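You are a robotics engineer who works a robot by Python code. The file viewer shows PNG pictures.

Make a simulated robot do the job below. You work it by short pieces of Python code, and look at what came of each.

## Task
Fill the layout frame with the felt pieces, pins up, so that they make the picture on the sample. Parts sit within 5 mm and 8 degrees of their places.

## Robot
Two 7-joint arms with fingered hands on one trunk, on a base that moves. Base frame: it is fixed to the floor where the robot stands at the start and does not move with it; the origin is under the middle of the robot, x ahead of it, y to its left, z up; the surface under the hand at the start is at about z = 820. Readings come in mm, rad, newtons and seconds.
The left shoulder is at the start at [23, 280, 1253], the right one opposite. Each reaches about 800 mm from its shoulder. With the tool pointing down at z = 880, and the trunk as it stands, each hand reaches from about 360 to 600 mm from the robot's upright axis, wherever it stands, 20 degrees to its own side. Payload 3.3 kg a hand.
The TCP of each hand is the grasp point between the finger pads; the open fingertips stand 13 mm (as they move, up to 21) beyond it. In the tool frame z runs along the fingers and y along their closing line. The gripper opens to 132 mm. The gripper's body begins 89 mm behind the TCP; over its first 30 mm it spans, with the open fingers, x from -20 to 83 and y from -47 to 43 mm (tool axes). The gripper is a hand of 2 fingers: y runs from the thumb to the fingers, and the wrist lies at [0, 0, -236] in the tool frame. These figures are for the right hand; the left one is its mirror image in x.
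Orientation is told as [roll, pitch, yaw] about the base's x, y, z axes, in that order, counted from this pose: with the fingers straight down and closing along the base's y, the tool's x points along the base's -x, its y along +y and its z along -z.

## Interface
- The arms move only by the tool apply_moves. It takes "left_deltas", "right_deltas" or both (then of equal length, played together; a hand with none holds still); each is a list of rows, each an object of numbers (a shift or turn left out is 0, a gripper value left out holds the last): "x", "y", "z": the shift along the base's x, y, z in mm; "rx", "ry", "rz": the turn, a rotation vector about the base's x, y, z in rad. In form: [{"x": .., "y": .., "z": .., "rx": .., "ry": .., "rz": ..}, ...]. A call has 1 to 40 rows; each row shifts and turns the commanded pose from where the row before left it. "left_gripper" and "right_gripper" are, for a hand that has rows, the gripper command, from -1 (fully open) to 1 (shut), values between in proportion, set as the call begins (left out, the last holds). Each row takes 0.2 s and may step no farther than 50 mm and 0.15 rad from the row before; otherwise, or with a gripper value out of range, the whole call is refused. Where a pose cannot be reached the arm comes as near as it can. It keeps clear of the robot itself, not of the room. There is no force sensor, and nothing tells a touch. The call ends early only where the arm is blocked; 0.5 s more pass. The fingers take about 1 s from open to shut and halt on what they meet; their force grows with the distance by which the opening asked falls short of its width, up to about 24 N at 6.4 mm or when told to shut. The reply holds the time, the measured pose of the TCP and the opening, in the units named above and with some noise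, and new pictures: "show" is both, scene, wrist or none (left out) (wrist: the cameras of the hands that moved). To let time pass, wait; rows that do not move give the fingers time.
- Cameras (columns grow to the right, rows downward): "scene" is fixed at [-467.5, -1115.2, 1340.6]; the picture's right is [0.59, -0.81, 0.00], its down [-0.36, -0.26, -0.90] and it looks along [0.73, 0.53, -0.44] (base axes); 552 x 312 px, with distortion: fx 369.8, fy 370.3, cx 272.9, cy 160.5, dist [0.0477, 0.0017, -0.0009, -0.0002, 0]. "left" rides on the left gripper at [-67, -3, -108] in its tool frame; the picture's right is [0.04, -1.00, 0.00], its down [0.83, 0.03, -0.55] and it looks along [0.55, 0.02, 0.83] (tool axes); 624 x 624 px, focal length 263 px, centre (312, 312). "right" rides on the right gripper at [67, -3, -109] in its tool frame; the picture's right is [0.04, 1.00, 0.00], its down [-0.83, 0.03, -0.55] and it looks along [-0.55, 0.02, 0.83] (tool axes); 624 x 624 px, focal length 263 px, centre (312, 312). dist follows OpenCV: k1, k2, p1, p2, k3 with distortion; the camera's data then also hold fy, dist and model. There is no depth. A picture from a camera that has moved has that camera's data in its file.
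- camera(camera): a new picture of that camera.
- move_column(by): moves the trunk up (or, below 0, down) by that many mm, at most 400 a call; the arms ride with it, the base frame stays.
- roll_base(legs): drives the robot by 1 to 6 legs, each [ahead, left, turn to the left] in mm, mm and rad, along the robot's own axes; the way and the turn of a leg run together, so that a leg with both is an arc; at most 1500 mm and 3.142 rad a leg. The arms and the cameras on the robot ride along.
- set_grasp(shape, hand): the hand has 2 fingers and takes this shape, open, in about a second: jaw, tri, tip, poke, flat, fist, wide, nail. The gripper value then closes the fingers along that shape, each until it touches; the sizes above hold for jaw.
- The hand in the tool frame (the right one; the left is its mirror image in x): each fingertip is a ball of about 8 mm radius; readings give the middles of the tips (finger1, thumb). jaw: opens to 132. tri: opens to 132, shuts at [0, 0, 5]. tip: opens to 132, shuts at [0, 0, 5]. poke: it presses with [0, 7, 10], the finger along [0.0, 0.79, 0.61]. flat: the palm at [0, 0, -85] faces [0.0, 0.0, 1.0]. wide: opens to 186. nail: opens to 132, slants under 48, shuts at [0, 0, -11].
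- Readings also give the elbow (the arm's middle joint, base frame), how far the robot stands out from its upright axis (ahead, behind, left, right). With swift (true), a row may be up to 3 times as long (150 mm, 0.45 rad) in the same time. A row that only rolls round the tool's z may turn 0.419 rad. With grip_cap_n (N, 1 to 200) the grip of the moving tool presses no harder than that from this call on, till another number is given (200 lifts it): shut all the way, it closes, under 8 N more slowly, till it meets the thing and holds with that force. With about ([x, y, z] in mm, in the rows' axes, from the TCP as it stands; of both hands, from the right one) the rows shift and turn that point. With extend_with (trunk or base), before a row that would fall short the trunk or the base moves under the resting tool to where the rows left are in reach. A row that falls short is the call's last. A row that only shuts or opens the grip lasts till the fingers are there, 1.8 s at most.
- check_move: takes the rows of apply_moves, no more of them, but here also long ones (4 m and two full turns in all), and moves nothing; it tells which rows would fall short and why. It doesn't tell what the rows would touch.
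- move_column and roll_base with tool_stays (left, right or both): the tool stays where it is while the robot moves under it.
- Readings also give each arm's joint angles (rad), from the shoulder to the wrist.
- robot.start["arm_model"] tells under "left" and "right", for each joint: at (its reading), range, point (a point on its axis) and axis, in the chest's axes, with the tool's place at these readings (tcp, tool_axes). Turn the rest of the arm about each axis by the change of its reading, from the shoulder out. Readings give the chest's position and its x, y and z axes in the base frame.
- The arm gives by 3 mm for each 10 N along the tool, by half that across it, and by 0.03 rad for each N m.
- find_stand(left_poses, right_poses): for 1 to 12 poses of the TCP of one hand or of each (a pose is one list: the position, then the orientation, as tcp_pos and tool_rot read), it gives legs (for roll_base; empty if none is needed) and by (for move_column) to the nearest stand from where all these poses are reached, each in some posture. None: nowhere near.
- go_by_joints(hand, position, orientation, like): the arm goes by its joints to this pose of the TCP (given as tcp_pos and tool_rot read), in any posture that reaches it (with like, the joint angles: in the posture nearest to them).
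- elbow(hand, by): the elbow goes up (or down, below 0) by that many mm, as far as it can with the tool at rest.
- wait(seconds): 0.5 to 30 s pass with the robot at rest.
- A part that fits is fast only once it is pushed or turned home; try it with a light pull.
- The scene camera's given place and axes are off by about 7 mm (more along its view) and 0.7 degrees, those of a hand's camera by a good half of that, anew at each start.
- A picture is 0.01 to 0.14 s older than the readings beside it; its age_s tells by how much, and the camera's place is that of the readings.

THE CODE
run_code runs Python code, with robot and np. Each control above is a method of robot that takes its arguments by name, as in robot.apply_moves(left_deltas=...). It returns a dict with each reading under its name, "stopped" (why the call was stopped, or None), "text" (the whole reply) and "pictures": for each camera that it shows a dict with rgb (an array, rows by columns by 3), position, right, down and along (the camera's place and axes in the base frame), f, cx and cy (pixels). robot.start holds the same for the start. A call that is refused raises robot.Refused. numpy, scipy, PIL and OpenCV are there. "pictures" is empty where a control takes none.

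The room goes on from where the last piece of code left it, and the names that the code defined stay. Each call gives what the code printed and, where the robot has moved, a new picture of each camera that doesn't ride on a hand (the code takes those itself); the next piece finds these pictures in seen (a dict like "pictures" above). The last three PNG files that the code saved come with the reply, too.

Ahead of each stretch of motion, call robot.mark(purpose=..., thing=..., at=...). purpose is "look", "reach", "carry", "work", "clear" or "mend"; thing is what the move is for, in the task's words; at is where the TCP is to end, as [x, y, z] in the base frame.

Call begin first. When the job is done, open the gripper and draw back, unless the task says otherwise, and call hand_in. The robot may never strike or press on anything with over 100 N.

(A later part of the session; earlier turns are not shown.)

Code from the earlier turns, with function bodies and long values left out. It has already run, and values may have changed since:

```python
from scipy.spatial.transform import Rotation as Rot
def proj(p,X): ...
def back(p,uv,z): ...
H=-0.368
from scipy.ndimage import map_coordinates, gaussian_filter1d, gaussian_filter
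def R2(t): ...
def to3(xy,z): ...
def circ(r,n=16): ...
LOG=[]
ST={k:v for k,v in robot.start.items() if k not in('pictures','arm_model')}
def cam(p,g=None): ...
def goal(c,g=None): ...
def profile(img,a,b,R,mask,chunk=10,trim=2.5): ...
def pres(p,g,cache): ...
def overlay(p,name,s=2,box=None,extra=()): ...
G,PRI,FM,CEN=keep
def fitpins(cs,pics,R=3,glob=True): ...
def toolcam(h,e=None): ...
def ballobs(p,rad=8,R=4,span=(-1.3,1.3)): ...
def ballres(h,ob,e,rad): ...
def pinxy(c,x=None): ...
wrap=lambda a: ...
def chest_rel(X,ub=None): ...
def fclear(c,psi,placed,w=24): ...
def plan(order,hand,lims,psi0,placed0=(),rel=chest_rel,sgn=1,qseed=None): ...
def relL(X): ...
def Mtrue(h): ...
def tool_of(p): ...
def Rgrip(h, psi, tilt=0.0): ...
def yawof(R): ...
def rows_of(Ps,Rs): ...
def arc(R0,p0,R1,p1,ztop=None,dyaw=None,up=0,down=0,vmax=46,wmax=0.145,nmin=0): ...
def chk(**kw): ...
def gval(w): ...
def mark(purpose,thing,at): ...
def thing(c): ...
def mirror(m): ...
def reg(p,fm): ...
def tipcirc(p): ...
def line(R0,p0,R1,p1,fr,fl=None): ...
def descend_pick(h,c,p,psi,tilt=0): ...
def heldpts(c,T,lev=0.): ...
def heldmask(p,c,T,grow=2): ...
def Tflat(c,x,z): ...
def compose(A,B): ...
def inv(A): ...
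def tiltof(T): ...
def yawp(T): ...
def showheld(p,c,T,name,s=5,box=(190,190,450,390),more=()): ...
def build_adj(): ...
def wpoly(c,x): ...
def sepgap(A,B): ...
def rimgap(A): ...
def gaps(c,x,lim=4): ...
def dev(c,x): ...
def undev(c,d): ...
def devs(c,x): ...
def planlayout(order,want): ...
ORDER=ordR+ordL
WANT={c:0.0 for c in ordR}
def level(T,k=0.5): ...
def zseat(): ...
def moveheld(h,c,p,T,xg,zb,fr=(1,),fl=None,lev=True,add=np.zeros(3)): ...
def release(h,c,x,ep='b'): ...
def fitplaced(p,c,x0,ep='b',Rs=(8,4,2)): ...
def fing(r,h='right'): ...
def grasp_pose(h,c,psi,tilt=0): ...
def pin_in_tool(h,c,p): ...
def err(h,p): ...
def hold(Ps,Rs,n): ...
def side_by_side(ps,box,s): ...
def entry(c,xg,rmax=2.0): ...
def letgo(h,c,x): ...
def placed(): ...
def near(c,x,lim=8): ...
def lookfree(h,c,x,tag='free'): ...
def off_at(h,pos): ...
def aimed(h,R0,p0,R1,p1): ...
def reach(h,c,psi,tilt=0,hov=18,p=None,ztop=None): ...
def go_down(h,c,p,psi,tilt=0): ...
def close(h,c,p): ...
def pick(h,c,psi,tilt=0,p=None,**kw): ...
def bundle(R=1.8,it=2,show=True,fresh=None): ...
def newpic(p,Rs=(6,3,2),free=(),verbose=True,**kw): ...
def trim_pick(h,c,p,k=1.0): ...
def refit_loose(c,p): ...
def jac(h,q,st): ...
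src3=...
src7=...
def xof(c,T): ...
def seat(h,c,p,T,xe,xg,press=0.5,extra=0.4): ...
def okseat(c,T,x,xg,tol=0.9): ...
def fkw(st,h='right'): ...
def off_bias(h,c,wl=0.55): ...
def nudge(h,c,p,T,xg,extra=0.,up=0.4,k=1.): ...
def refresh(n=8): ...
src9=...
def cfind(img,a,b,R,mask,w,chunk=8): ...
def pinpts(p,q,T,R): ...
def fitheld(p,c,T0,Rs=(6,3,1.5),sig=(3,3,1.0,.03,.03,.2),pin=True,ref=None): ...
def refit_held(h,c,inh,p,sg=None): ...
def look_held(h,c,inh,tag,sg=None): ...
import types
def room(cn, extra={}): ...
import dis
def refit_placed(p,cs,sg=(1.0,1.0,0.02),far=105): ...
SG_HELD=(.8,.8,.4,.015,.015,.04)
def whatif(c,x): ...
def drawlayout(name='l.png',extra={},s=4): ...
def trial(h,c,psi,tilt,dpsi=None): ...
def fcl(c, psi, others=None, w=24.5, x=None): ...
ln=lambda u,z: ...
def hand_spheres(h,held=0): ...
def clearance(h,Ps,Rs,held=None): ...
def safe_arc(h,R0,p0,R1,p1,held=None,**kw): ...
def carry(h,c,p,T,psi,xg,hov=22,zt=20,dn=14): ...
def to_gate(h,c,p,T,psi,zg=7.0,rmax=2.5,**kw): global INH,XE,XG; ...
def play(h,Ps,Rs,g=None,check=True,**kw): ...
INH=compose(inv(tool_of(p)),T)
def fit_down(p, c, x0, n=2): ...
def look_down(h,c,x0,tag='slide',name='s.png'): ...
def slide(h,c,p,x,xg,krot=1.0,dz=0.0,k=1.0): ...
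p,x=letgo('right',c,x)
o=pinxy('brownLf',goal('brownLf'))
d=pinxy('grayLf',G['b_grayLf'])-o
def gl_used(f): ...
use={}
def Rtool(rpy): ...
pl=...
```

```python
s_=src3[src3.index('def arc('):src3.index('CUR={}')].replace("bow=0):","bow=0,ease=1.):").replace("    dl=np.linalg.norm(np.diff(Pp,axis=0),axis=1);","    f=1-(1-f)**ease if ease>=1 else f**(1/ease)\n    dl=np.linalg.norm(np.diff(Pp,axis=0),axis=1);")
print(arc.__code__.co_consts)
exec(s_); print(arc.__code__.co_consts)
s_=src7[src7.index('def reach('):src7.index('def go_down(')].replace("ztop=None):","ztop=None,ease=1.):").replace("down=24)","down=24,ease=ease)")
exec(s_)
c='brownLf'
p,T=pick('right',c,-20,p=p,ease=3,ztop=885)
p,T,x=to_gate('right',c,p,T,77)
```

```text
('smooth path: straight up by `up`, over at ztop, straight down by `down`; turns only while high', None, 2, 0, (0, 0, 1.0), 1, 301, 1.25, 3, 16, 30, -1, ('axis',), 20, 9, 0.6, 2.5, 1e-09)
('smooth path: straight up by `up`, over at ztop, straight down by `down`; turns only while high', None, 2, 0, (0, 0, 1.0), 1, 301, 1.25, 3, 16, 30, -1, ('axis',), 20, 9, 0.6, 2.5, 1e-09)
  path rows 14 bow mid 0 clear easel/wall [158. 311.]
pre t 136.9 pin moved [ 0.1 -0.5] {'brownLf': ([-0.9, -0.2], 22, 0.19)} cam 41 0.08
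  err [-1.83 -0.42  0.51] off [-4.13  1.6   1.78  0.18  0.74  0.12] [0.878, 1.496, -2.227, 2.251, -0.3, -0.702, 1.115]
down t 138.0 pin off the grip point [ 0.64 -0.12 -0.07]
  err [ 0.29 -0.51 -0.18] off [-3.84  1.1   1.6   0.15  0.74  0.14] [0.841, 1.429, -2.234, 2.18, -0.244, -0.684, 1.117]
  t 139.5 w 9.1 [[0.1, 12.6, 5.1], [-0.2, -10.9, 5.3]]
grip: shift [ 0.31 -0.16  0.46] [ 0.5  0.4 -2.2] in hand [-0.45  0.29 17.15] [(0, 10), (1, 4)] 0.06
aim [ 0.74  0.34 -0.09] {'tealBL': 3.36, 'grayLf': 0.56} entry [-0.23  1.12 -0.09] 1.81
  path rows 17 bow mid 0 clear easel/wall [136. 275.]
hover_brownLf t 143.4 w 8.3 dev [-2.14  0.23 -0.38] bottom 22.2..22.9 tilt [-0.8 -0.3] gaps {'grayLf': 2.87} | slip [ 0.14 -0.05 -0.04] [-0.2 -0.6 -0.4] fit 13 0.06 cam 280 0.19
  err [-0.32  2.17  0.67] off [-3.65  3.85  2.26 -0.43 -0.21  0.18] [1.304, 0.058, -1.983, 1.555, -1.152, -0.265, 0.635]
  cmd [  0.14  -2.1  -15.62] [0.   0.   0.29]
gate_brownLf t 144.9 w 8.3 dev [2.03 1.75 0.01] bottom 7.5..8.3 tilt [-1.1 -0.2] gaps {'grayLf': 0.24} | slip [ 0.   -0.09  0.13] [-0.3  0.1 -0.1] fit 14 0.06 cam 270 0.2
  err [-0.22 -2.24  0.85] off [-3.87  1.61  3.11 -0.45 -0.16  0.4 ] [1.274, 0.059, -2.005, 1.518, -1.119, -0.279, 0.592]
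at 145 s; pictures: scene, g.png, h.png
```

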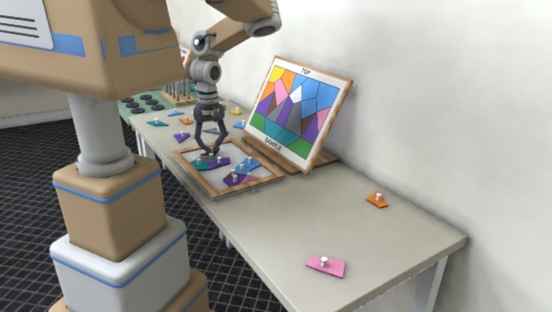

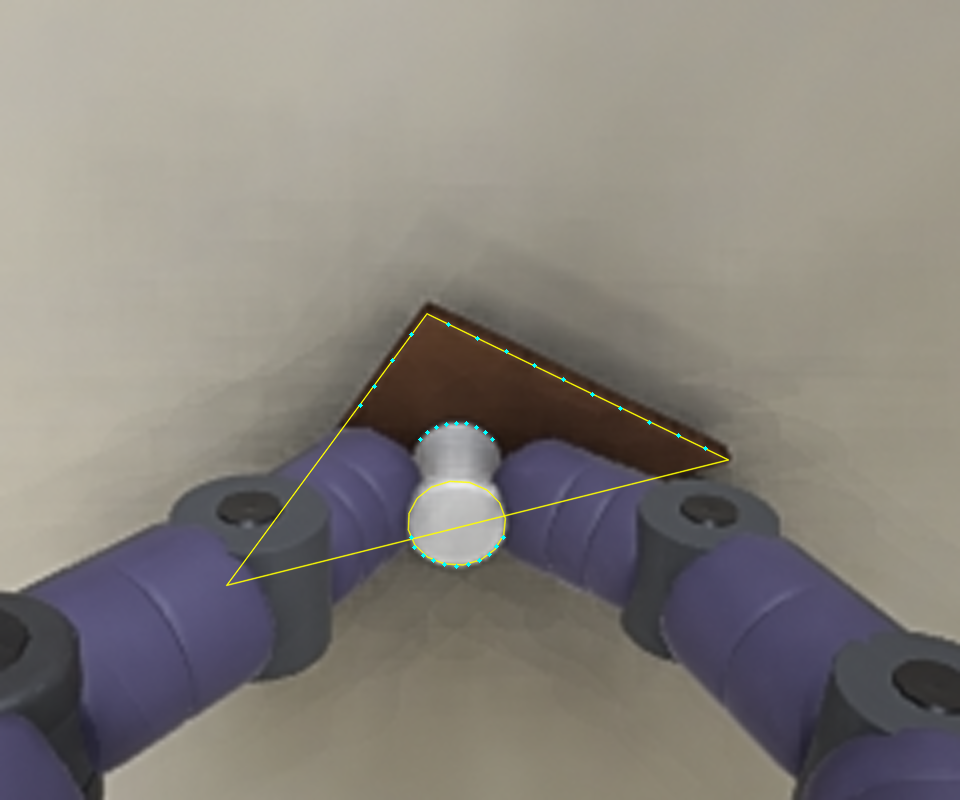

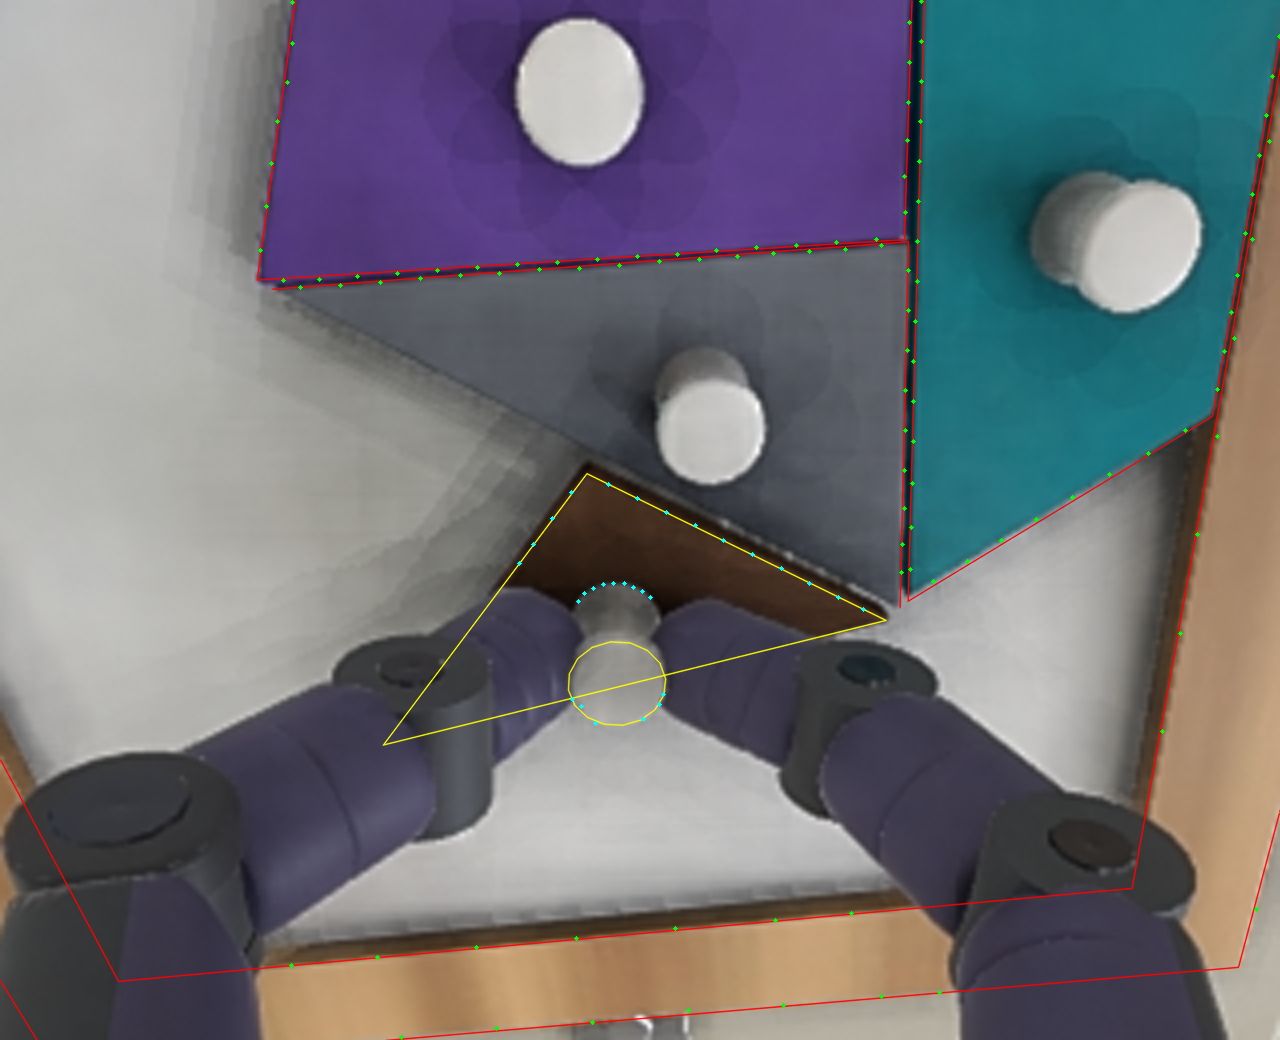

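```python
refit_placed(p,placed())
D,mg=planlayout(ORDER,WANT); XG=undev(c,D[c]); XE,ge=entry(c,XG,2.5); print('aim',devs(c,XG),gaps(c,XG),'entry',devs(c,XE),ge)
def seat2(h,c,p,T,xe,xg,press=0.4,add=np.zeros(2)):
    # over the entry first, straight down into the hole, then on to the aim
    R0,p0=tool_of(p); x=xof(c,T); Tl=level(T,0.); low=heldpts(c,T,-G['z'][1])[:,2].min()-G['z'][0]-G['z'][2]; z0=Tl[1][2]-zseat()
    def pose(xx,z):
        R,t=compose(Tflat(c,xx,zseat()+z),inv(compose(inv((R0,p0)),Tl))); return R,t+np.r_[add,0]
    L=[(R0,p0)]; far=np.abs(wpoly(c,xe)-wpoly(c,x)).max()
    if far>.35: L.append(pose(xe,z0-max(0,low-6.3)))
    L+=[pose(xe,3.0),pose(xe+(xg-xe)*.5,.8),pose(xg,-press),pose(xg,-press)]
    print('  cmd',np.round(L[-1][1]-p0,2)); mark('carry',thing(c),L[-1][1]); play(h,np.array([l[1] for l in L]),[l[0] for l in L])
    p,T,x=look_held(h,c,compose(inv((R0,p0)),T),'seat',sg=(1,1,.6,.04,.04,.04)); return p,T,x
p,T,x=seat2('right',c,p,T,XE,XG)
if heldpts(c,T,-G['z'][1])[:,2].max()-G['z'][0]-G['z'][2]<3: T,x=fit_down(p,c,x); refit_placed(p,placed()); print(devs(c,x),gaps(c,x))
overlay(p,'s.png',4,(160,130,480,390),[(heldpts(c,T),(255,255,0))])
```

```text
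moved {'tealBL': [0.44, -1.02, 0.05], 'grayLf': [-1.41, -1.14, -0.28], 'purpleC': [-1.79, -0.71, -0.57]}
aim [ 0.49  0.69 -0.12] {'tealBL': 3.75, 'grayLf': 0.45} entry [-0.39  1.9  -0.12] 1.86
  cmd [-0.43  1.82 -8.37]
seat_brownLf t 146.2 w 8.3 dev [-0.34  0.84 -1.83] bottom -1.8..-0.3 tilt [-1.9 -0.3] gaps {'grayLf': 1.06} | slip [ 0.49  0.52 -0.45] [-0.8 -0.1 -1.8] fit 14 0.22 cam 269 0.13
  err [-0.03  0.21 -0.1 ] off [-3.66  2.12  3.   -0.5  -0.14  0.46] [1.255, 0.047, -2.014, 1.484, -1.101, -0.284, 0.571]
  moved {'brownLf': [0.06, 0.65, -0.08]}
[ 0.06  0.68 -0.01] {'tealBL': 3.75, 'grayLf': 0.76}
at 146 s; pictures: scene, s.png
```

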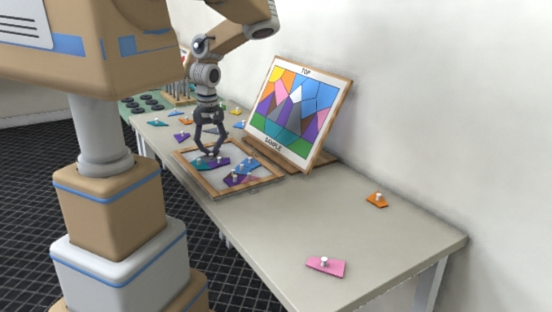

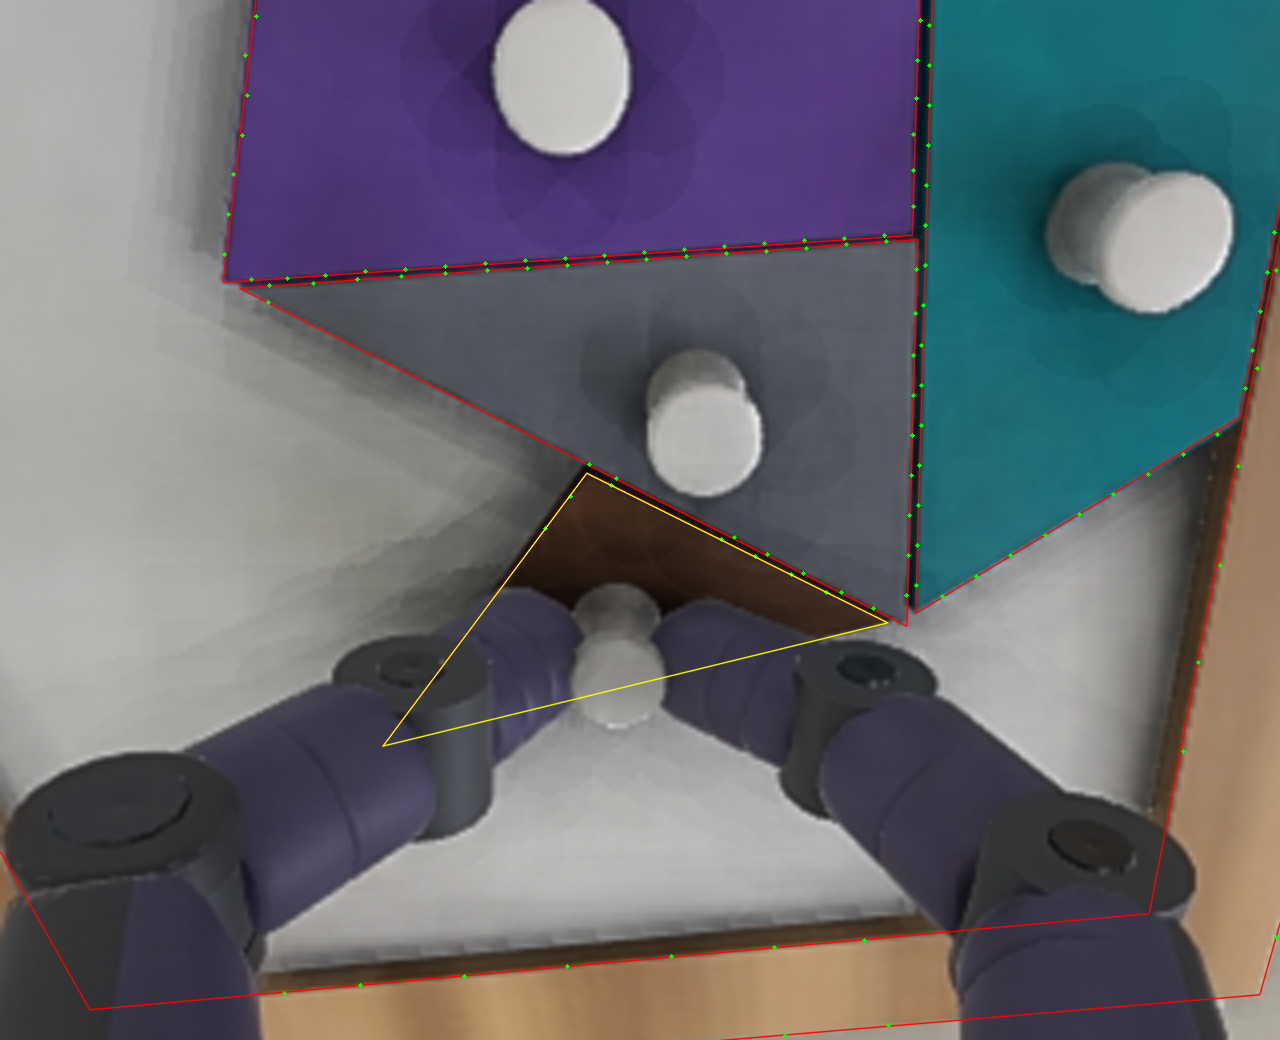

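```python
p,x=letgo('right',c,x)
c='pinkLf'
def showpc(q,c,name,s=6,rad=50):
    xx=G['a_'+c]; z=G['z'][0]+G['z'][1]; u=proj(cam(q),np.r_[xx[:2],z][None])[0].astype(int)
    box=(max(u[0]-rad,0),max(u[1]-rad,0),min(u[0]+rad,624),min(u[1]+rad,624))
    overlay(q,name,s,box,[(to3(wpoly(c,xx),z),(255,255,0)),(to3(circ(G['pr'][1])+pinxy(c),z+G['ph'][0]),(0,255,255)),(to3(circ(G['pr'][0])+pinxy(c),z),(0,255,255))])
for q in LOG:
    if q['cam']=='right' and 'id' in q and q.get('where',{}).get(c)=='a':
        qq=cam(q); v=np.r_[G['a_'+c][:2],824]-qq['position']; u=proj(qq,np.r_[G['a_'+c][:2],824][None])[0]
        if v@qq['along']>30 and (u>20).all() and (u<604).all(): print(q['tag'],round(np.linalg.norm(v)),np.round(u),end='; ')
showpc([q for q in LOG if q['tag']=='pre_brownLf'][-1],c,'f.png',6,80)
```

```text
t 147.2 w 23.4 [[0.2, 18.7, 5.2], [0.2, -19.9, 5.4]]
  moved {'brownLf': [-0.08, 0.46, 0.36]}
free t 147.2 w 23.4 dev [-0.33  0.78 -0.29] [-0.08  0.46  0.36] gaps {'tealBL': 3.47, 'grayLf': 0.58} fit 14 0.33 cam 283 0.11
pre_brownRt 154 [394.  40.]; trim_brownRt 133 [415.  22.]; trim_brownRt 137 [415.  27.]; grip_brownRt 137 [416.  26.]; pre_blueTop 291 [525. 392.]; down_blueTop 283 [541. 410.]; grip_blueTop 283 [541. 410.]; gate_grayLf 619 [ 70. 457.]; seat_grayLf 620 [ 69. 461.]; slide_grayLf 618 [ 74. 461.]; free_grayLf 617 [ 73. 461.]; pre_brownLf 265 [121. 377.]; down_brownLf 254 [104. 394.]; grip_brownLf 254 [104. 393.];
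at 147 s; pictures: scene, f.png
```

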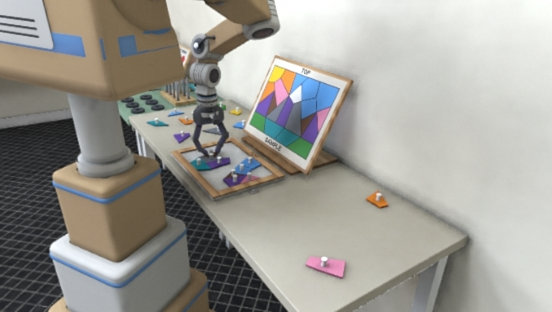

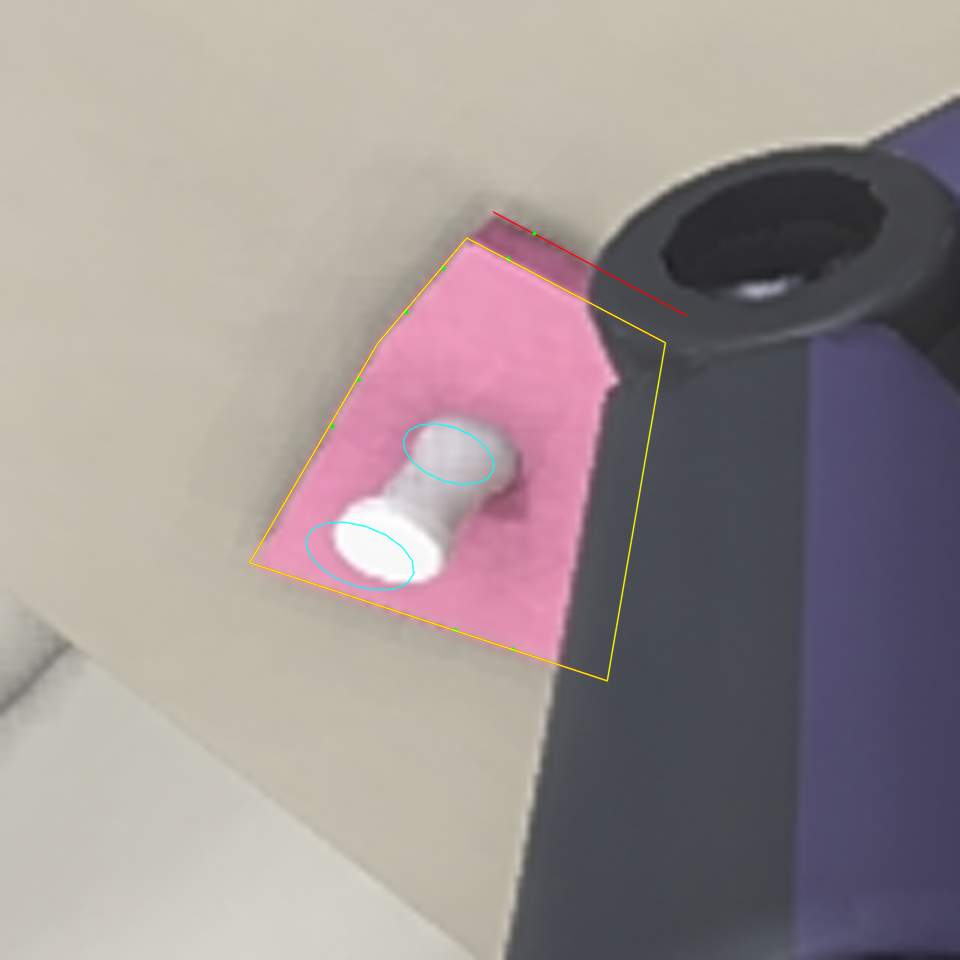

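```python
q=[q for q in LOG if q['tag']=='pre_brownLf'][-1]; z=G['z'][0]+G['z'][1]
u=proj(cam(q),np.r_[G['a_'+c][:2],z][None])[0].astype(int)-80
X=np.ravel(back(cam(q),(u+(np.array([388.,541])+.5)/6-.5)[None],z+G['ph'][0]))
print(X,pinxy(c)); G['pin_'+c]=R2(-G['a_'+c][2])@(X[:2]-G['a_'+c][:2]); print(G['pin_'+c])
print(fitpins([c],[q],2,False))
p=reach('right',c,55,p=p)
showpc(p,c,'f.png',5,90)
```

```text
[  63.283 -874.378  840.867] [  62.548 -879.632]
[-8.718  2.444]
{'pinkLf': ([-7.2, 1.8], 16, 0.23)}
  path rows 18 bow mid 0 clear easel/wall [131. 276.]
pre t 151.9 pin moved [0.35 0.36] {'pinkLf': ([-7.7, 1.8], 19, 0.23)} cam 23 0.08
  err [1.64 0.36 0.54] off [-1.26  2.13  2.04 -0.09  0.1   0.53] [1.059, 1.82, -2.416, 1.806, -0.22, -0.112, -0.613]
at 152 s; pictures: scene, f.png
```

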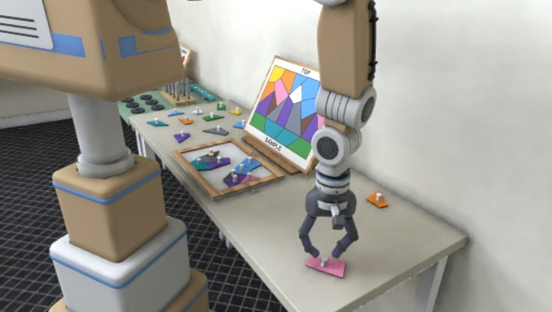

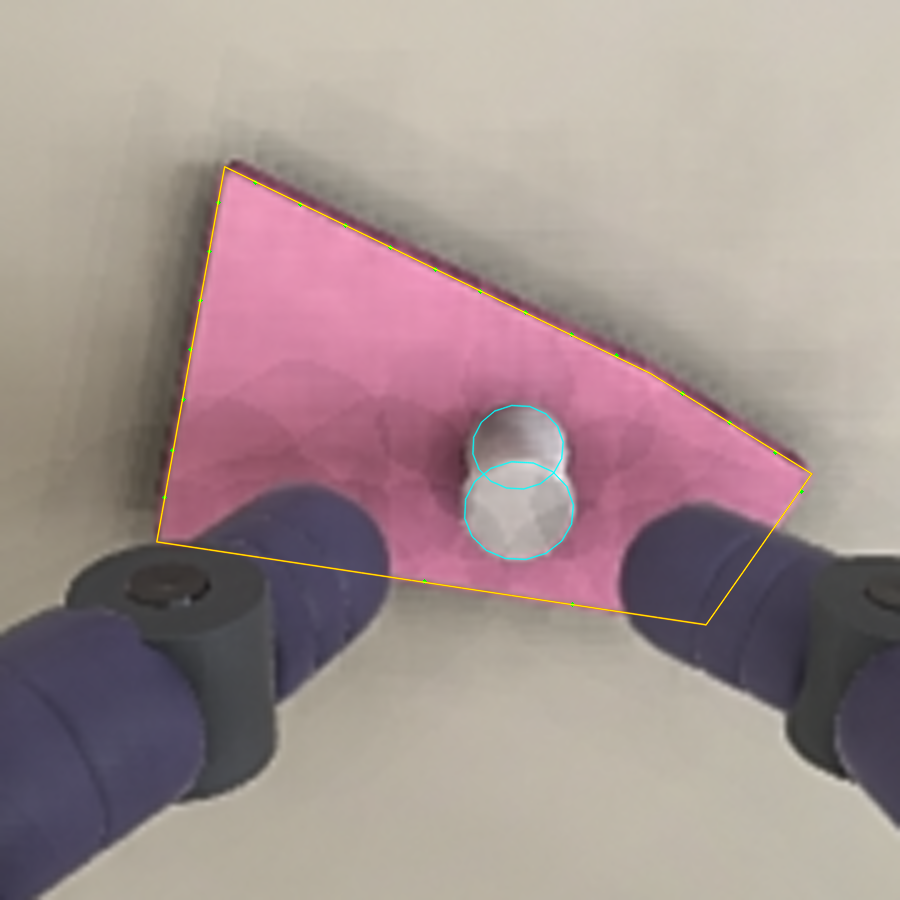

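```python
def finish_pick(h,c,p,psi,tilt=0):
    p,o=go_down(h,c,p,psi,tilt)
    if abs(o[0])>1.15 or abs(o[1])>2.2 or abs(o[2])>1.6: p,o=trim_pick(h,c,p)
    if abs(o[0])>1.4 or abs(o[1])>2.5 or abs(o[2])>2: overlay(p,'g.png',5,(200,170,440,370),tipcirc(p)); raise RuntimeError('off the pin')
    p,T=close(h,c,p); showheld(p,c,T,'g.png',4,(200,170,440,370)); return p,T
def pick(h,c,psi,tilt=0,p=None,**kw): return finish_pick(h,c,reach(h,c,psi,tilt,p=p,**kw),psi,tilt)
def to_gate(h,c,p,T,psi,zg=7.0,rmax=2.5,add=(0,0,0),**kw):
    global XG,XE,INH
    D,mg=planlayout(ORDER,WANT); XG=undev(c,D[c]); XE,ge=entry(c,XG,rmax); print('aim',devs(c,XG),gaps(c,XG),'entry',devs(c,XE),ge)
    INH=carry(h,c,p,T,psi,XE,**kw); p,T,x=look_held(h,c,INH,'hover'); INH=compose(inv(tool_of(p)),T)
    if np.abs(wpoly(c,x)-wpoly(c,XE)).max()>7: raise RuntimeError('far from the entry')
    moveheld(h,c,p,T,XE,zg,(.35,.7,.92,1),(.6,1,1,1),lev=False,add=np.array(add,float)); p,T,x=look_held(h,c,INH,'gate'); INH=compose(inv(tool_of(p)),T)
    refit_placed(p,placed()); showheld(p,c,T,'h.png',4,(160,130,480,390)); return p,T,x
p,T=finish_pick('right',c,p,55)
p,T,x=to_gate('right',c,p,T,55-76,add=(0,.8,0))
```

```text
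down t 153.0 pin off the grip point [-1.48 -0.98 -0.38]
  err [-1.96 -0.91 -0.48] off [-3.21  1.21  1.56 -0.03  0.21  0.55] [0.955, 1.691, -2.47, 1.742, -0.051, -0.105, -0.536]
  cmd [1.77 0.02 0.38]
trim t 153.7 pin off the grip point [0.33 0.35 0.21]
  err [0.36 0.23 0.21] off [-2.86  1.44  1.77 -0.04  0.16  0.53] [0.956, 1.695, -2.461, 1.742, -0.065, -0.105, -0.538]
  t 155.0 w 7.2 [[0.4, 13.4, 4.8], [0.4, -11.8, 4.8]]
grip: shift [-0.06 -0.07  0.73] [-1.2 -0.8  1.9] in hand [-0.19  0.63 16.51] [(0, 7), (1, 5), (3, 4), (4, 13)] 0.1
aim [ 0.1  -0.21 -0.25] {'brownLf': 0.48, 'grayLf': 0.61, 'purpleC': 0.37} entry [-0.14  2.03 -0.25] 1.84
  path rows 18 bow mid 0 clear easel/wall [ 96. 229.]
hover_pinkLf t 159.6 w 6.2 dev [-1.56  3.69  1.68] bottom 21.5..23.1 tilt [-0.8  0.9] gaps {'brownLf': 2.26, 'grayLf': 3.42} | slip [0.01 0.2  0.53] [ 0.4 -0.1  1.9] fit 29 0.17 cam 383 0.15
  err [ 1.83  0.68 -0.29] off [-1.77  3.05  2.08 -0.15  0.29  0.26] [1.213, 0.164, -1.803, 1.414, -1.229, -0.307, 2.154]
  cmd [ -1.86  -0.05 -15.24] [-0.    0.   -1.93]
gate_pinkLf t 160.8 w 6.2 dev [-1.05  0.3  -1.47] bottom 6.6..8.2 tilt [-0.8  0.8] gaps {'brownLf': -0.72, 'grayLf': 1.4, 'purpleC': 1.11} | slip [-0.32  0.38  0.72] [ 0.1 -0.2 -1.4] fit 28 0.32 cam 334 0.15
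  err [-0.8   0.25 -0.42] off [-2.56  3.3   1.65 -0.3   0.42  0.43] [1.176, 0.15, -1.813, 1.365, -1.197, -0.321, 2.149]
  moved {'brownLf': [-0.63, -0.86, 0.45], 'grayLf': [-1.08, -1.33, -0.17], 'purpleC': [-1.3, -1.04, -0.42]}
at 161 s; pictures: scene, g.png, h.png
```

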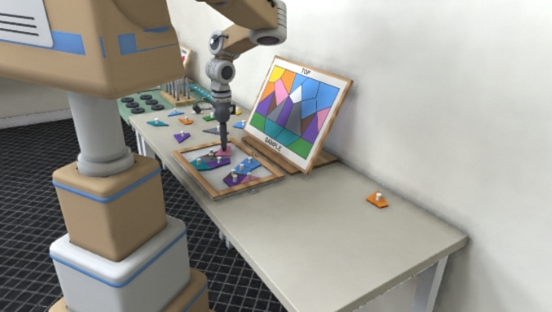

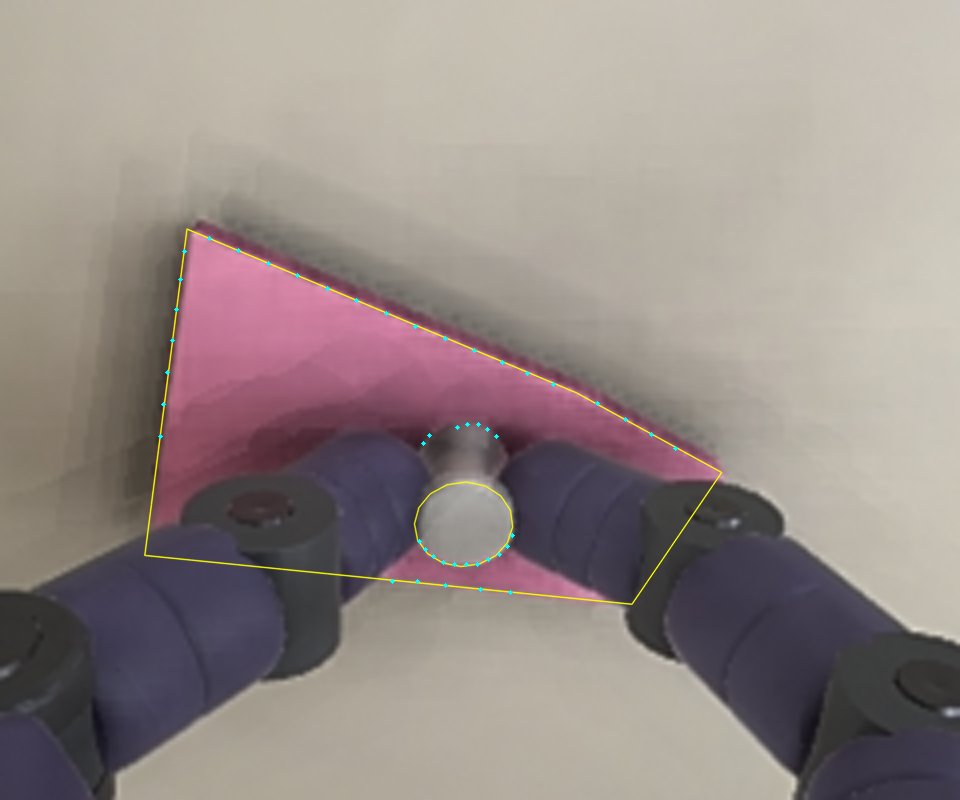

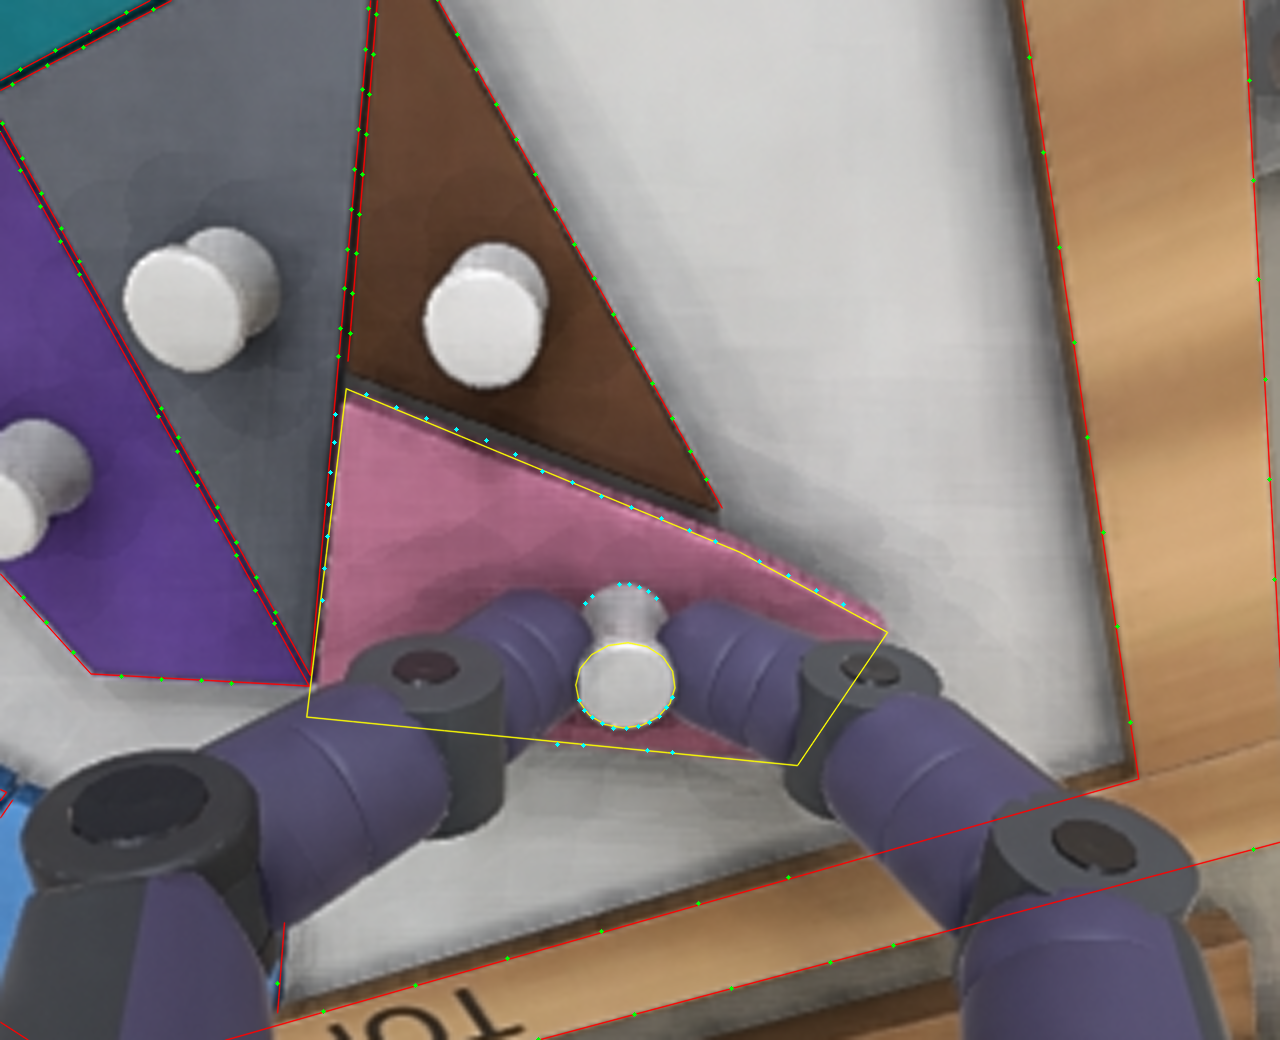

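```python
src10='''
def ifind(img,a,b,R,mask,w,chunk=8):
    """top edge of a held piece: the first clear step from inside; a visible side face is told by its hue"""
    out=[]; w=max(w,0); e=(b-a)/(np.linalg.norm(b-a)+1e-9); n0=np.array([e[1],-e[0]])
    for c,n,ds,pr in profile(img,a+n0*w/2,b+n0*w/2,R+w/2,mask,chunk):
        s=ds+w/2; ci=pr[1:7].mean(0); L=np.linalg.norm(ci); ui=ci/L
        g=np.linalg.norm(gaussian_filter1d(pr,1.3,axis=0,order=1,mode='nearest'),axis=1)*4
        pk=[j for j in range(4,len(g)-2) if g[j]>=g[j-1] and g[j]>g[j+1] and g[j]>0.075*L+2.5]
        if not pk: continue
        j=pk[0]
        # a faint band of shade just inside the real edge is passed over
        if len(pk)>1 and g[j]<0.13*L+2.5 and g[pk[1]]>3*g[j] and abs(s[pk[1]]-s[j]-w)>0.9: j=pk[1]
        d=s[j]+.125*(g[j-1]-g[j+1])/(g[j-1]-2*g[j]+g[j+1])
        at=lambda v:np.array([np.interp(v,s,pr[:,k]) for k in range(3)])
        if w>0.5:
            ins=at(d-1.3); ui=ins/np.linalg.norm(ins); sat=np.arccos(np.clip(ui.sum()/3**.5,-1,1))
            if w>1.5:
                co=at(d+min(w*.5,1.3)); ang=np.arccos(np.clip(co@ui/np.linalg.norm(co),-1,1)); second=any(abs(s[k]-d-w)<.8 for k in pk)
                if sat>.12:
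                    if ang>.42*sat: d-=w
                    elif ang>.25*sat and not second: continue
                elif not second: continue
            else:
                co=at(d+w+.6); d-=w*(.25 if np.linalg.norm(co)<np.linalg.norm(ins) else .75)
        if abs(d)<=R: out.append(c+n*(d-w/2))
    return np.array(out).reshape(-1,2)
'''
exec(src10)
s_=src9[src9.index('def fitheld('):src9.index('def refit_held(')].replace("pin=True,ref=None):","pin=True,ref=None,fd=None):").replace("uv=cfind(img","uv=(fd or FIND)(img")
exec(s_); FIND=cfind
for cc in ['blueMid','blueTop','tealBL','purpleC','grayLf','brownLf','pinkLf']:
    qs=[q for q in LOG if q['tag'].endswith('_'+cc) and 'T' in q and q['tag'].split('_')[0] in('grip','hover','gate','seat')]; ref=None
    for q in qs:
        keep={k:q.get(k) for k in ('pinref','heldobs')}; o=[]
        for fd in (cfind,ifind):
            T1,info=fitheld(q,cc,q['T'],Rs=(3.5,2.5,2),sig=(1.5,1.5,.8,.02,.02,.05),fd=fd); I=compose(inv(tool_of(q)),T1)
            o.append('%s yaw %.1f tilt %s n%d med %.2f'%(np.round(I[1],1),np.degrees(np.arctan2(I[0][1,0],I[0][0,0])),np.round(tiltof(T1),1),info['n'],info['med']))
        q.update(keep); print(q['tag'].ljust(15),' | '.join(o))
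```

```text
grip_blueMid    [-0.7  0.6 16.4] yaw 62.1 tilt [-0.3 -0.5] n23 med 0.07 | [-0.5  0.6 16.3] yaw 62.0 tilt [-0.3 -0.3] n23 med 0.07
hover_blueMid   [-0.5  0.3 16. ] yaw 62.4 tilt [ 0.3 -0.2] n23 med 0.12 | [-0.7  0.4 16.4] yaw 62.4 tilt [ 0.3 -0.4] n23 med 0.13
gate_blueMid    [-0.4  0.4 15.7] yaw 62.2 tilt [-0.2  0.4] n23 med 0.17 | [-0.3  0.4 15.9] yaw 62.3 tilt [0.1 0. ] n23 med 0.08
seat_blueMid    [-0.5  0.5 15.7] yaw 62.0 tilt [-0.5  1. ] n23 med 0.21 | [-0.5  0.4 16. ] yaw 62.3 tilt [-0.   0.2] n23 med 0.09
grip_blueTop    [ 0.7  0.5 16.2] yaw -90.0 tilt [ 1.4 -0.7] n30 med 0.09 | [ 0.7  0.4 16.4] yaw -90.1 tilt [ 0.9 -0.6] n30 med 0.08
hover_blueTop   [ 0.6  0.5 15.9] yaw -89.8 tilt [-1.6 -1.6] n30 med 0.06 | [ 0.8  0.5 15.6] yaw -89.7 tilt [-1.7 -1.3] n30 med 0.06
gate_blueTop    [ 0.7  0.6 15.7] yaw -89.8 tilt [-1.8 -1.6] n31 med 0.07 | [ 0.7  0.5 15.7] yaw -89.9 tilt [-1.5 -1.7] n31 med 0.09
seat_blueTop    [ 0.7  0.6 15.4] yaw -89.8 tilt [-1.9 -2.2] n30 med 0.08 | [ 0.6  0.6 15.9] yaw -90.2 tilt [-1.2 -1.8] n28 med 0.11
grip_tealBL     [-1.   0.3 16.7] yaw -118.0 tilt [-0.4  0.6] n29 med 0.07 | [-0.6  0.2 16.3] yaw -117.9 tilt [-0.2  0.2] n29 med 0.09
hover_tealBL    [-0.9  0.4 16.5] yaw -117.7 tilt [-0.2  1. ] n29 med 0.09 | [-1.4  0.6 17.1] yaw -117.8 tilt [-0.1  1.1] n28 med 0.15
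gate_tealBL     [-0.7  0.2 16.4] yaw -117.9 tilt [-1.8  2.9] n28 med 0.06 | [-0.7  0.2 16.3] yaw -118.0 tilt [-1.8  2.5] n27 med 0.11
seat_tealBL     [-2.   1.3 18.1] yaw -118.0 tilt [1.  1.2] n27 med 0.17 | [-0.7  0.5 16.1] yaw -117.2 tilt [-0.4  0.7] n16 med 0.13
grip_purpleC    [-0.7 -0.7 17.3] yaw -24.6 tilt [-0.1  0.7] n22 med 0.07 | [-0.7 -0.7 17.4] yaw -24.9 tilt [-0.1  0.9] n21 med 0.09
hover_purpleC   [-0.9 -0.5 17.1] yaw -25.5 tilt [-0.4  0.7] n21 med 0.09 | [-1.  -0.4 17.2] yaw -25.7 tilt [-0.4  0.7] n21 med 0.10
gate_purpleC    [ 0.3 -0.  15.1] yaw -25.4 tilt [0.2 1.6] n23 med 0.15 | [-0.8 -0.8 16.7] yaw -25.4 tilt [-1.   0.2] n19 med 0.10
seat_purpleC    [-0.7 -0.4 15.8] yaw -25.4 tilt [0.2 0.9] n22 med 0.08 | [-0.8 -0.7 16. ] yaw -25.4 tilt [-0.   0.6] n17 med 0.09
grip_grayLf     [ 1.4 -0.2 16.8] yaw -136.0 tilt [0.7 0. ] n30 med 0.13 | [ 1.  -0.5 17.4] yaw -136.3 tilt [ 0.4 -0. ] n25 med 0.23
hover_grayLf    [ 1.5 -0.4 16.2] yaw -135.3 tilt [-1.7  1.3] n29 med 0.16 | [ 1.2 -0.3 16.6] yaw -135.2 tilt [-1.   0.7] n22 med 0.11
gate_grayLf     [-0.2 -0.5 16.5] yaw -135.9 tilt [-6.8 -1.8] n32 med 0.17 | [-0.3 -0.5 16.7] yaw -135.9 tilt [-6.8 -1.7] n30 med 0.14
seat_grayLf     [ 0.4  0.3 16.9] yaw -136.1 tilt [-0.4 -1.4] n29 med 0.22 | [ 0.7 -0.5 16.8] yaw -136.4 tilt [-0.8 -0.2] n25 med 0.13
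grip_brownLf    [-0.5  0.3 17.2] yaw -10.4 tilt [0.8 0.7] n14 med 0.06 | [-0.7  0.1 17.5] yaw -9.5 tilt [0.5 0.7] n14 med 0.15
hover_brownLf   [-0.5  0.1 17.4] yaw -9.9 tilt [-1.  -0.7] n13 med 0.08 | [-0.2  0.2 17.1] yaw -8.6 tilt [-0.4 -0.8] n13 med 0.20
gate_brownLf    [-0.4  0.1 17.2] yaw -9.7 tilt [-1.3 -0.5] n14 med 0.09 | [-0.1  0.2 16.9] yaw -10.5 tilt [-1.2 -0.4] n14 med 0.08
seat_brownLf    [-1.  -0.2 17.2] yaw -9.0 tilt [-0.6 -0.9] n13 med 0.21 | [-0.   0.3 16.4] yaw -6.1 tilt [-0.7 -0.1] n6 med 0.13
grip_pinkLf     [-0.2  0.6 16.6] yaw -112.2 tilt [-1.6 -1. ] n28 med 0.08 | [-0.3  1.  16.8] yaw -112.3 tilt [-0.9 -0.9] n27 med 0.11
hover_pinkLf    [ 0.1  0.9 15.7] yaw -114.3 tilt [-0.7  0.9] n28 med 0.08 | [-1.2  0.8 17.5] yaw -114.3 tilt [-0.6  1.5] n28 med 0.17
gate_pinkLf     [ 1.3  1.  14. ] yaw -112.9 tilt [-0.8  0.4] n28 med 0.19 | [-0.7  0.8 16.9] yaw -113.8 tilt [-0.3  1.5] n26 med 0.18
at 161 s; pictures: none, as the robot has not moved
```

```python
def refit_held(h,c,inh,p,sg=None,Rs=(3.5,2.5,2)):
    pg=[q for q in LOG if q['tag']=='grip_'+c][-1]
    T0=compose(tool_of(p),inh); T,info=fitheld(p,c,T0,Rs=Rs,sig=sg or SG_HELD,ref=pg['pinref'],fd=ifind); p['T']=T; p['held']=c
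    x=xof(c,T); low=heldpts(c,T,-G['z'][1])[:,2]-G['z'][0]-G['z'][2]
    print(p['tag'],'t',ST['time_s'],'w',ST[h+'_width'],'dev',devs(c,x),'bottom %.1f..%.1f'%(low.min(),low.max()),'tilt',np.round(tiltof(T),1),'gaps',gaps(c,x),'| slip',np.round(info['dx'][:3],2),np.round(np.degrees(info['dx'][3:]),1),'fit',info['n'],info['med'],'cam',len(pres(p,G,{})),round(float(np.median(np.abs(pres(p,G,{})))),2))
    return p,T,x
SG_HELD=(.8,.8,.25,.015,.015,.04)
pg=[q for q in LOG if q['tag']=='grip_'+c][-1]; ph_=[q for q in LOG if q['tag']=='hover_'+c][-1]
_,Th,_=refit_held('right',c,compose(inv(tool_of(pg)),pg['T']),ph_)
p,T,x=refit_held('right',c,compose(inv(tool_of(ph_)),Th),p); INH=compose(inv(tool_of(p)),T); print(np.round(INH[1],2))
showheld(p,c,T,'h.png',6,(220,200,400,340))
```

```text
hover_pinkLf t 160.8 w 6.2 dev [-1.35  4.36  1.56] bottom 20.7..22.2 tilt [-0.4  1. ] gaps {'grayLf': 3.96} | slip [ 0.57 -0.25 -0.32] [ 0.7 -0.   1.7] fit 28 0.19 cam 383 0.17
gate_pinkLf t 160.8 w 6.2 dev [-0.37  1.35 -0.51] bottom 4.9..6.8 tilt [-0.5  1.3] gaps {'brownLf': 2.44, 'grayLf': 2.02, 'purpleC': 2.03} | slip [-0.05 -0.05 -0.14] [ 0.   0.2 -0.3] fit 27 0.14 cam 352 0.13
[-0.77  0.78 16.97]
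at 161 s; pictures: h.png
```

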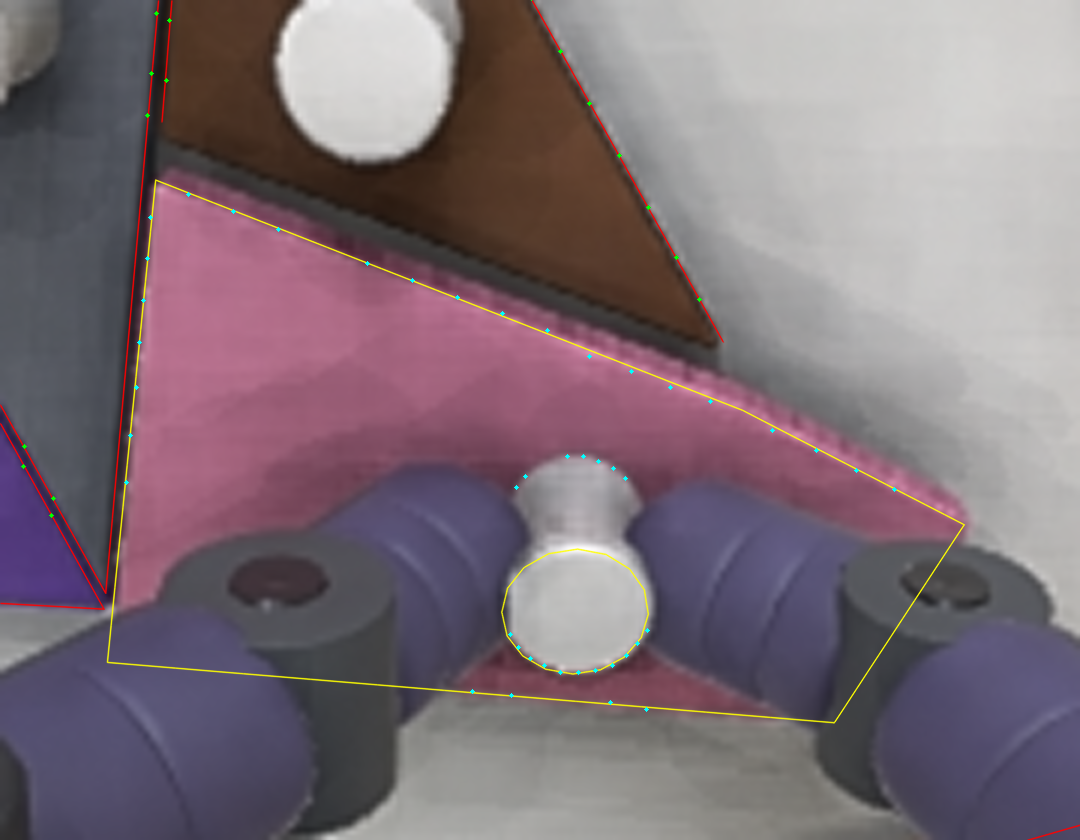

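```python
def replan(c,rmax=2.5):
    global XG,XE
    D,mg=planlayout(ORDER,WANT); XG=undev(c,D[c]); XE,ge=entry(c,XG,rmax); print('aim',devs(c,XG),gaps(c,XG),'entry',devs(c,XE),ge,{k:float(v) for k,v in mg.items()})
def lowest(c,T): return heldpts(c,T,-G['z'][1])[:,2]-G['z'][0]-G['z'][2]
def seat3(h,c,p,T,xe,xg,**kw):
    p,T,x=seat2(h,c,p,T,xe,xg,**kw); flat=lowest(c,T).max()<2.6
    if flat: T,x=fit_down(p,c,x); refit_placed(p,placed()); print('  down',devs(c,x),gaps(c,x))
    overlay(p,'s.png',4,(160,130,480,390),[(heldpts(c,T),(255,255,0))]); return p,T,x,flat
replan(c)
p,T,x,flat=seat3('right',c,p,T,x,XG)
print(whatif(c,x))
```

```text
aim [-0.05 -0.69 -0.5 ] {'brownLf': 1.18, 'grayLf': 0.58, 'purpleC': 0.6} entry [-0.59  0.71 -0.5 ] 1.82 {'pinkLf': 0.56, 'orangeTop': 0.65, 'blueTri': 1.33, 'white': 1.23, 'grayC': 1.0, 'tealBR': 0.96, 'greenBR': 0.55, 'blueTR': 1.03, 'yellow': 0.91, 'orangeLf': 0.89, 'purpleLf': 0.7, 'greenBL': 1.25}
  cmd [-2.02  0.44 -6.11]
seat_pinkLf t 161.7 w 6.2 dev [ 0.   -0.19 -0.58] bottom -1.1..0.7 tilt [-0.4  1.2] gaps {'brownLf': 1.53, 'grayLf': 0.8, 'purpleC': 0.81} | slip [ 0.06 -0.   -0.11] [ 0.  -0.1 -0.1] fit 15 0.15 cam 336 0.12
  err [ 0.4  -0.25  0.19] off [-2.33  2.98  1.97 -0.18  0.44  0.48] [1.164, 0.147, -1.82, 1.349, -1.183, -0.326, 2.136]
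  moved {'pinkLf': [-0.15, -0.21, 0.56]}
  down [-0.22 -0.23  0.77] {'brownLf': 1.87, 'grayLf': 0.84, 'purpleC': 1.54}
{'orangeTop': (0.35, [-1.0, -0.2]), 'blueTri': (1.32, [-0.7, 0.2]), 'white': (1.25, [-0.7, -0.3]), 'grayC': (0.99, [-0.9, -0.6]), 'tealBR': (0.94, [0.6, -0.4]), 'greenBR': (0.55, [0.2, -1.0]), 'blueTR': (1.03, [0.1, 0.3]), 'yellow': (0.83, [-0.7, 0.4]), 'orangeLf': (0.77, [-0.8, -0.4]), 'purpleLf': (0.71, [-0.4, 0.1]), 'greenBL': (1.24, [-0.2, -0.4])}
at 162 s; pictures: scene, s.png
```

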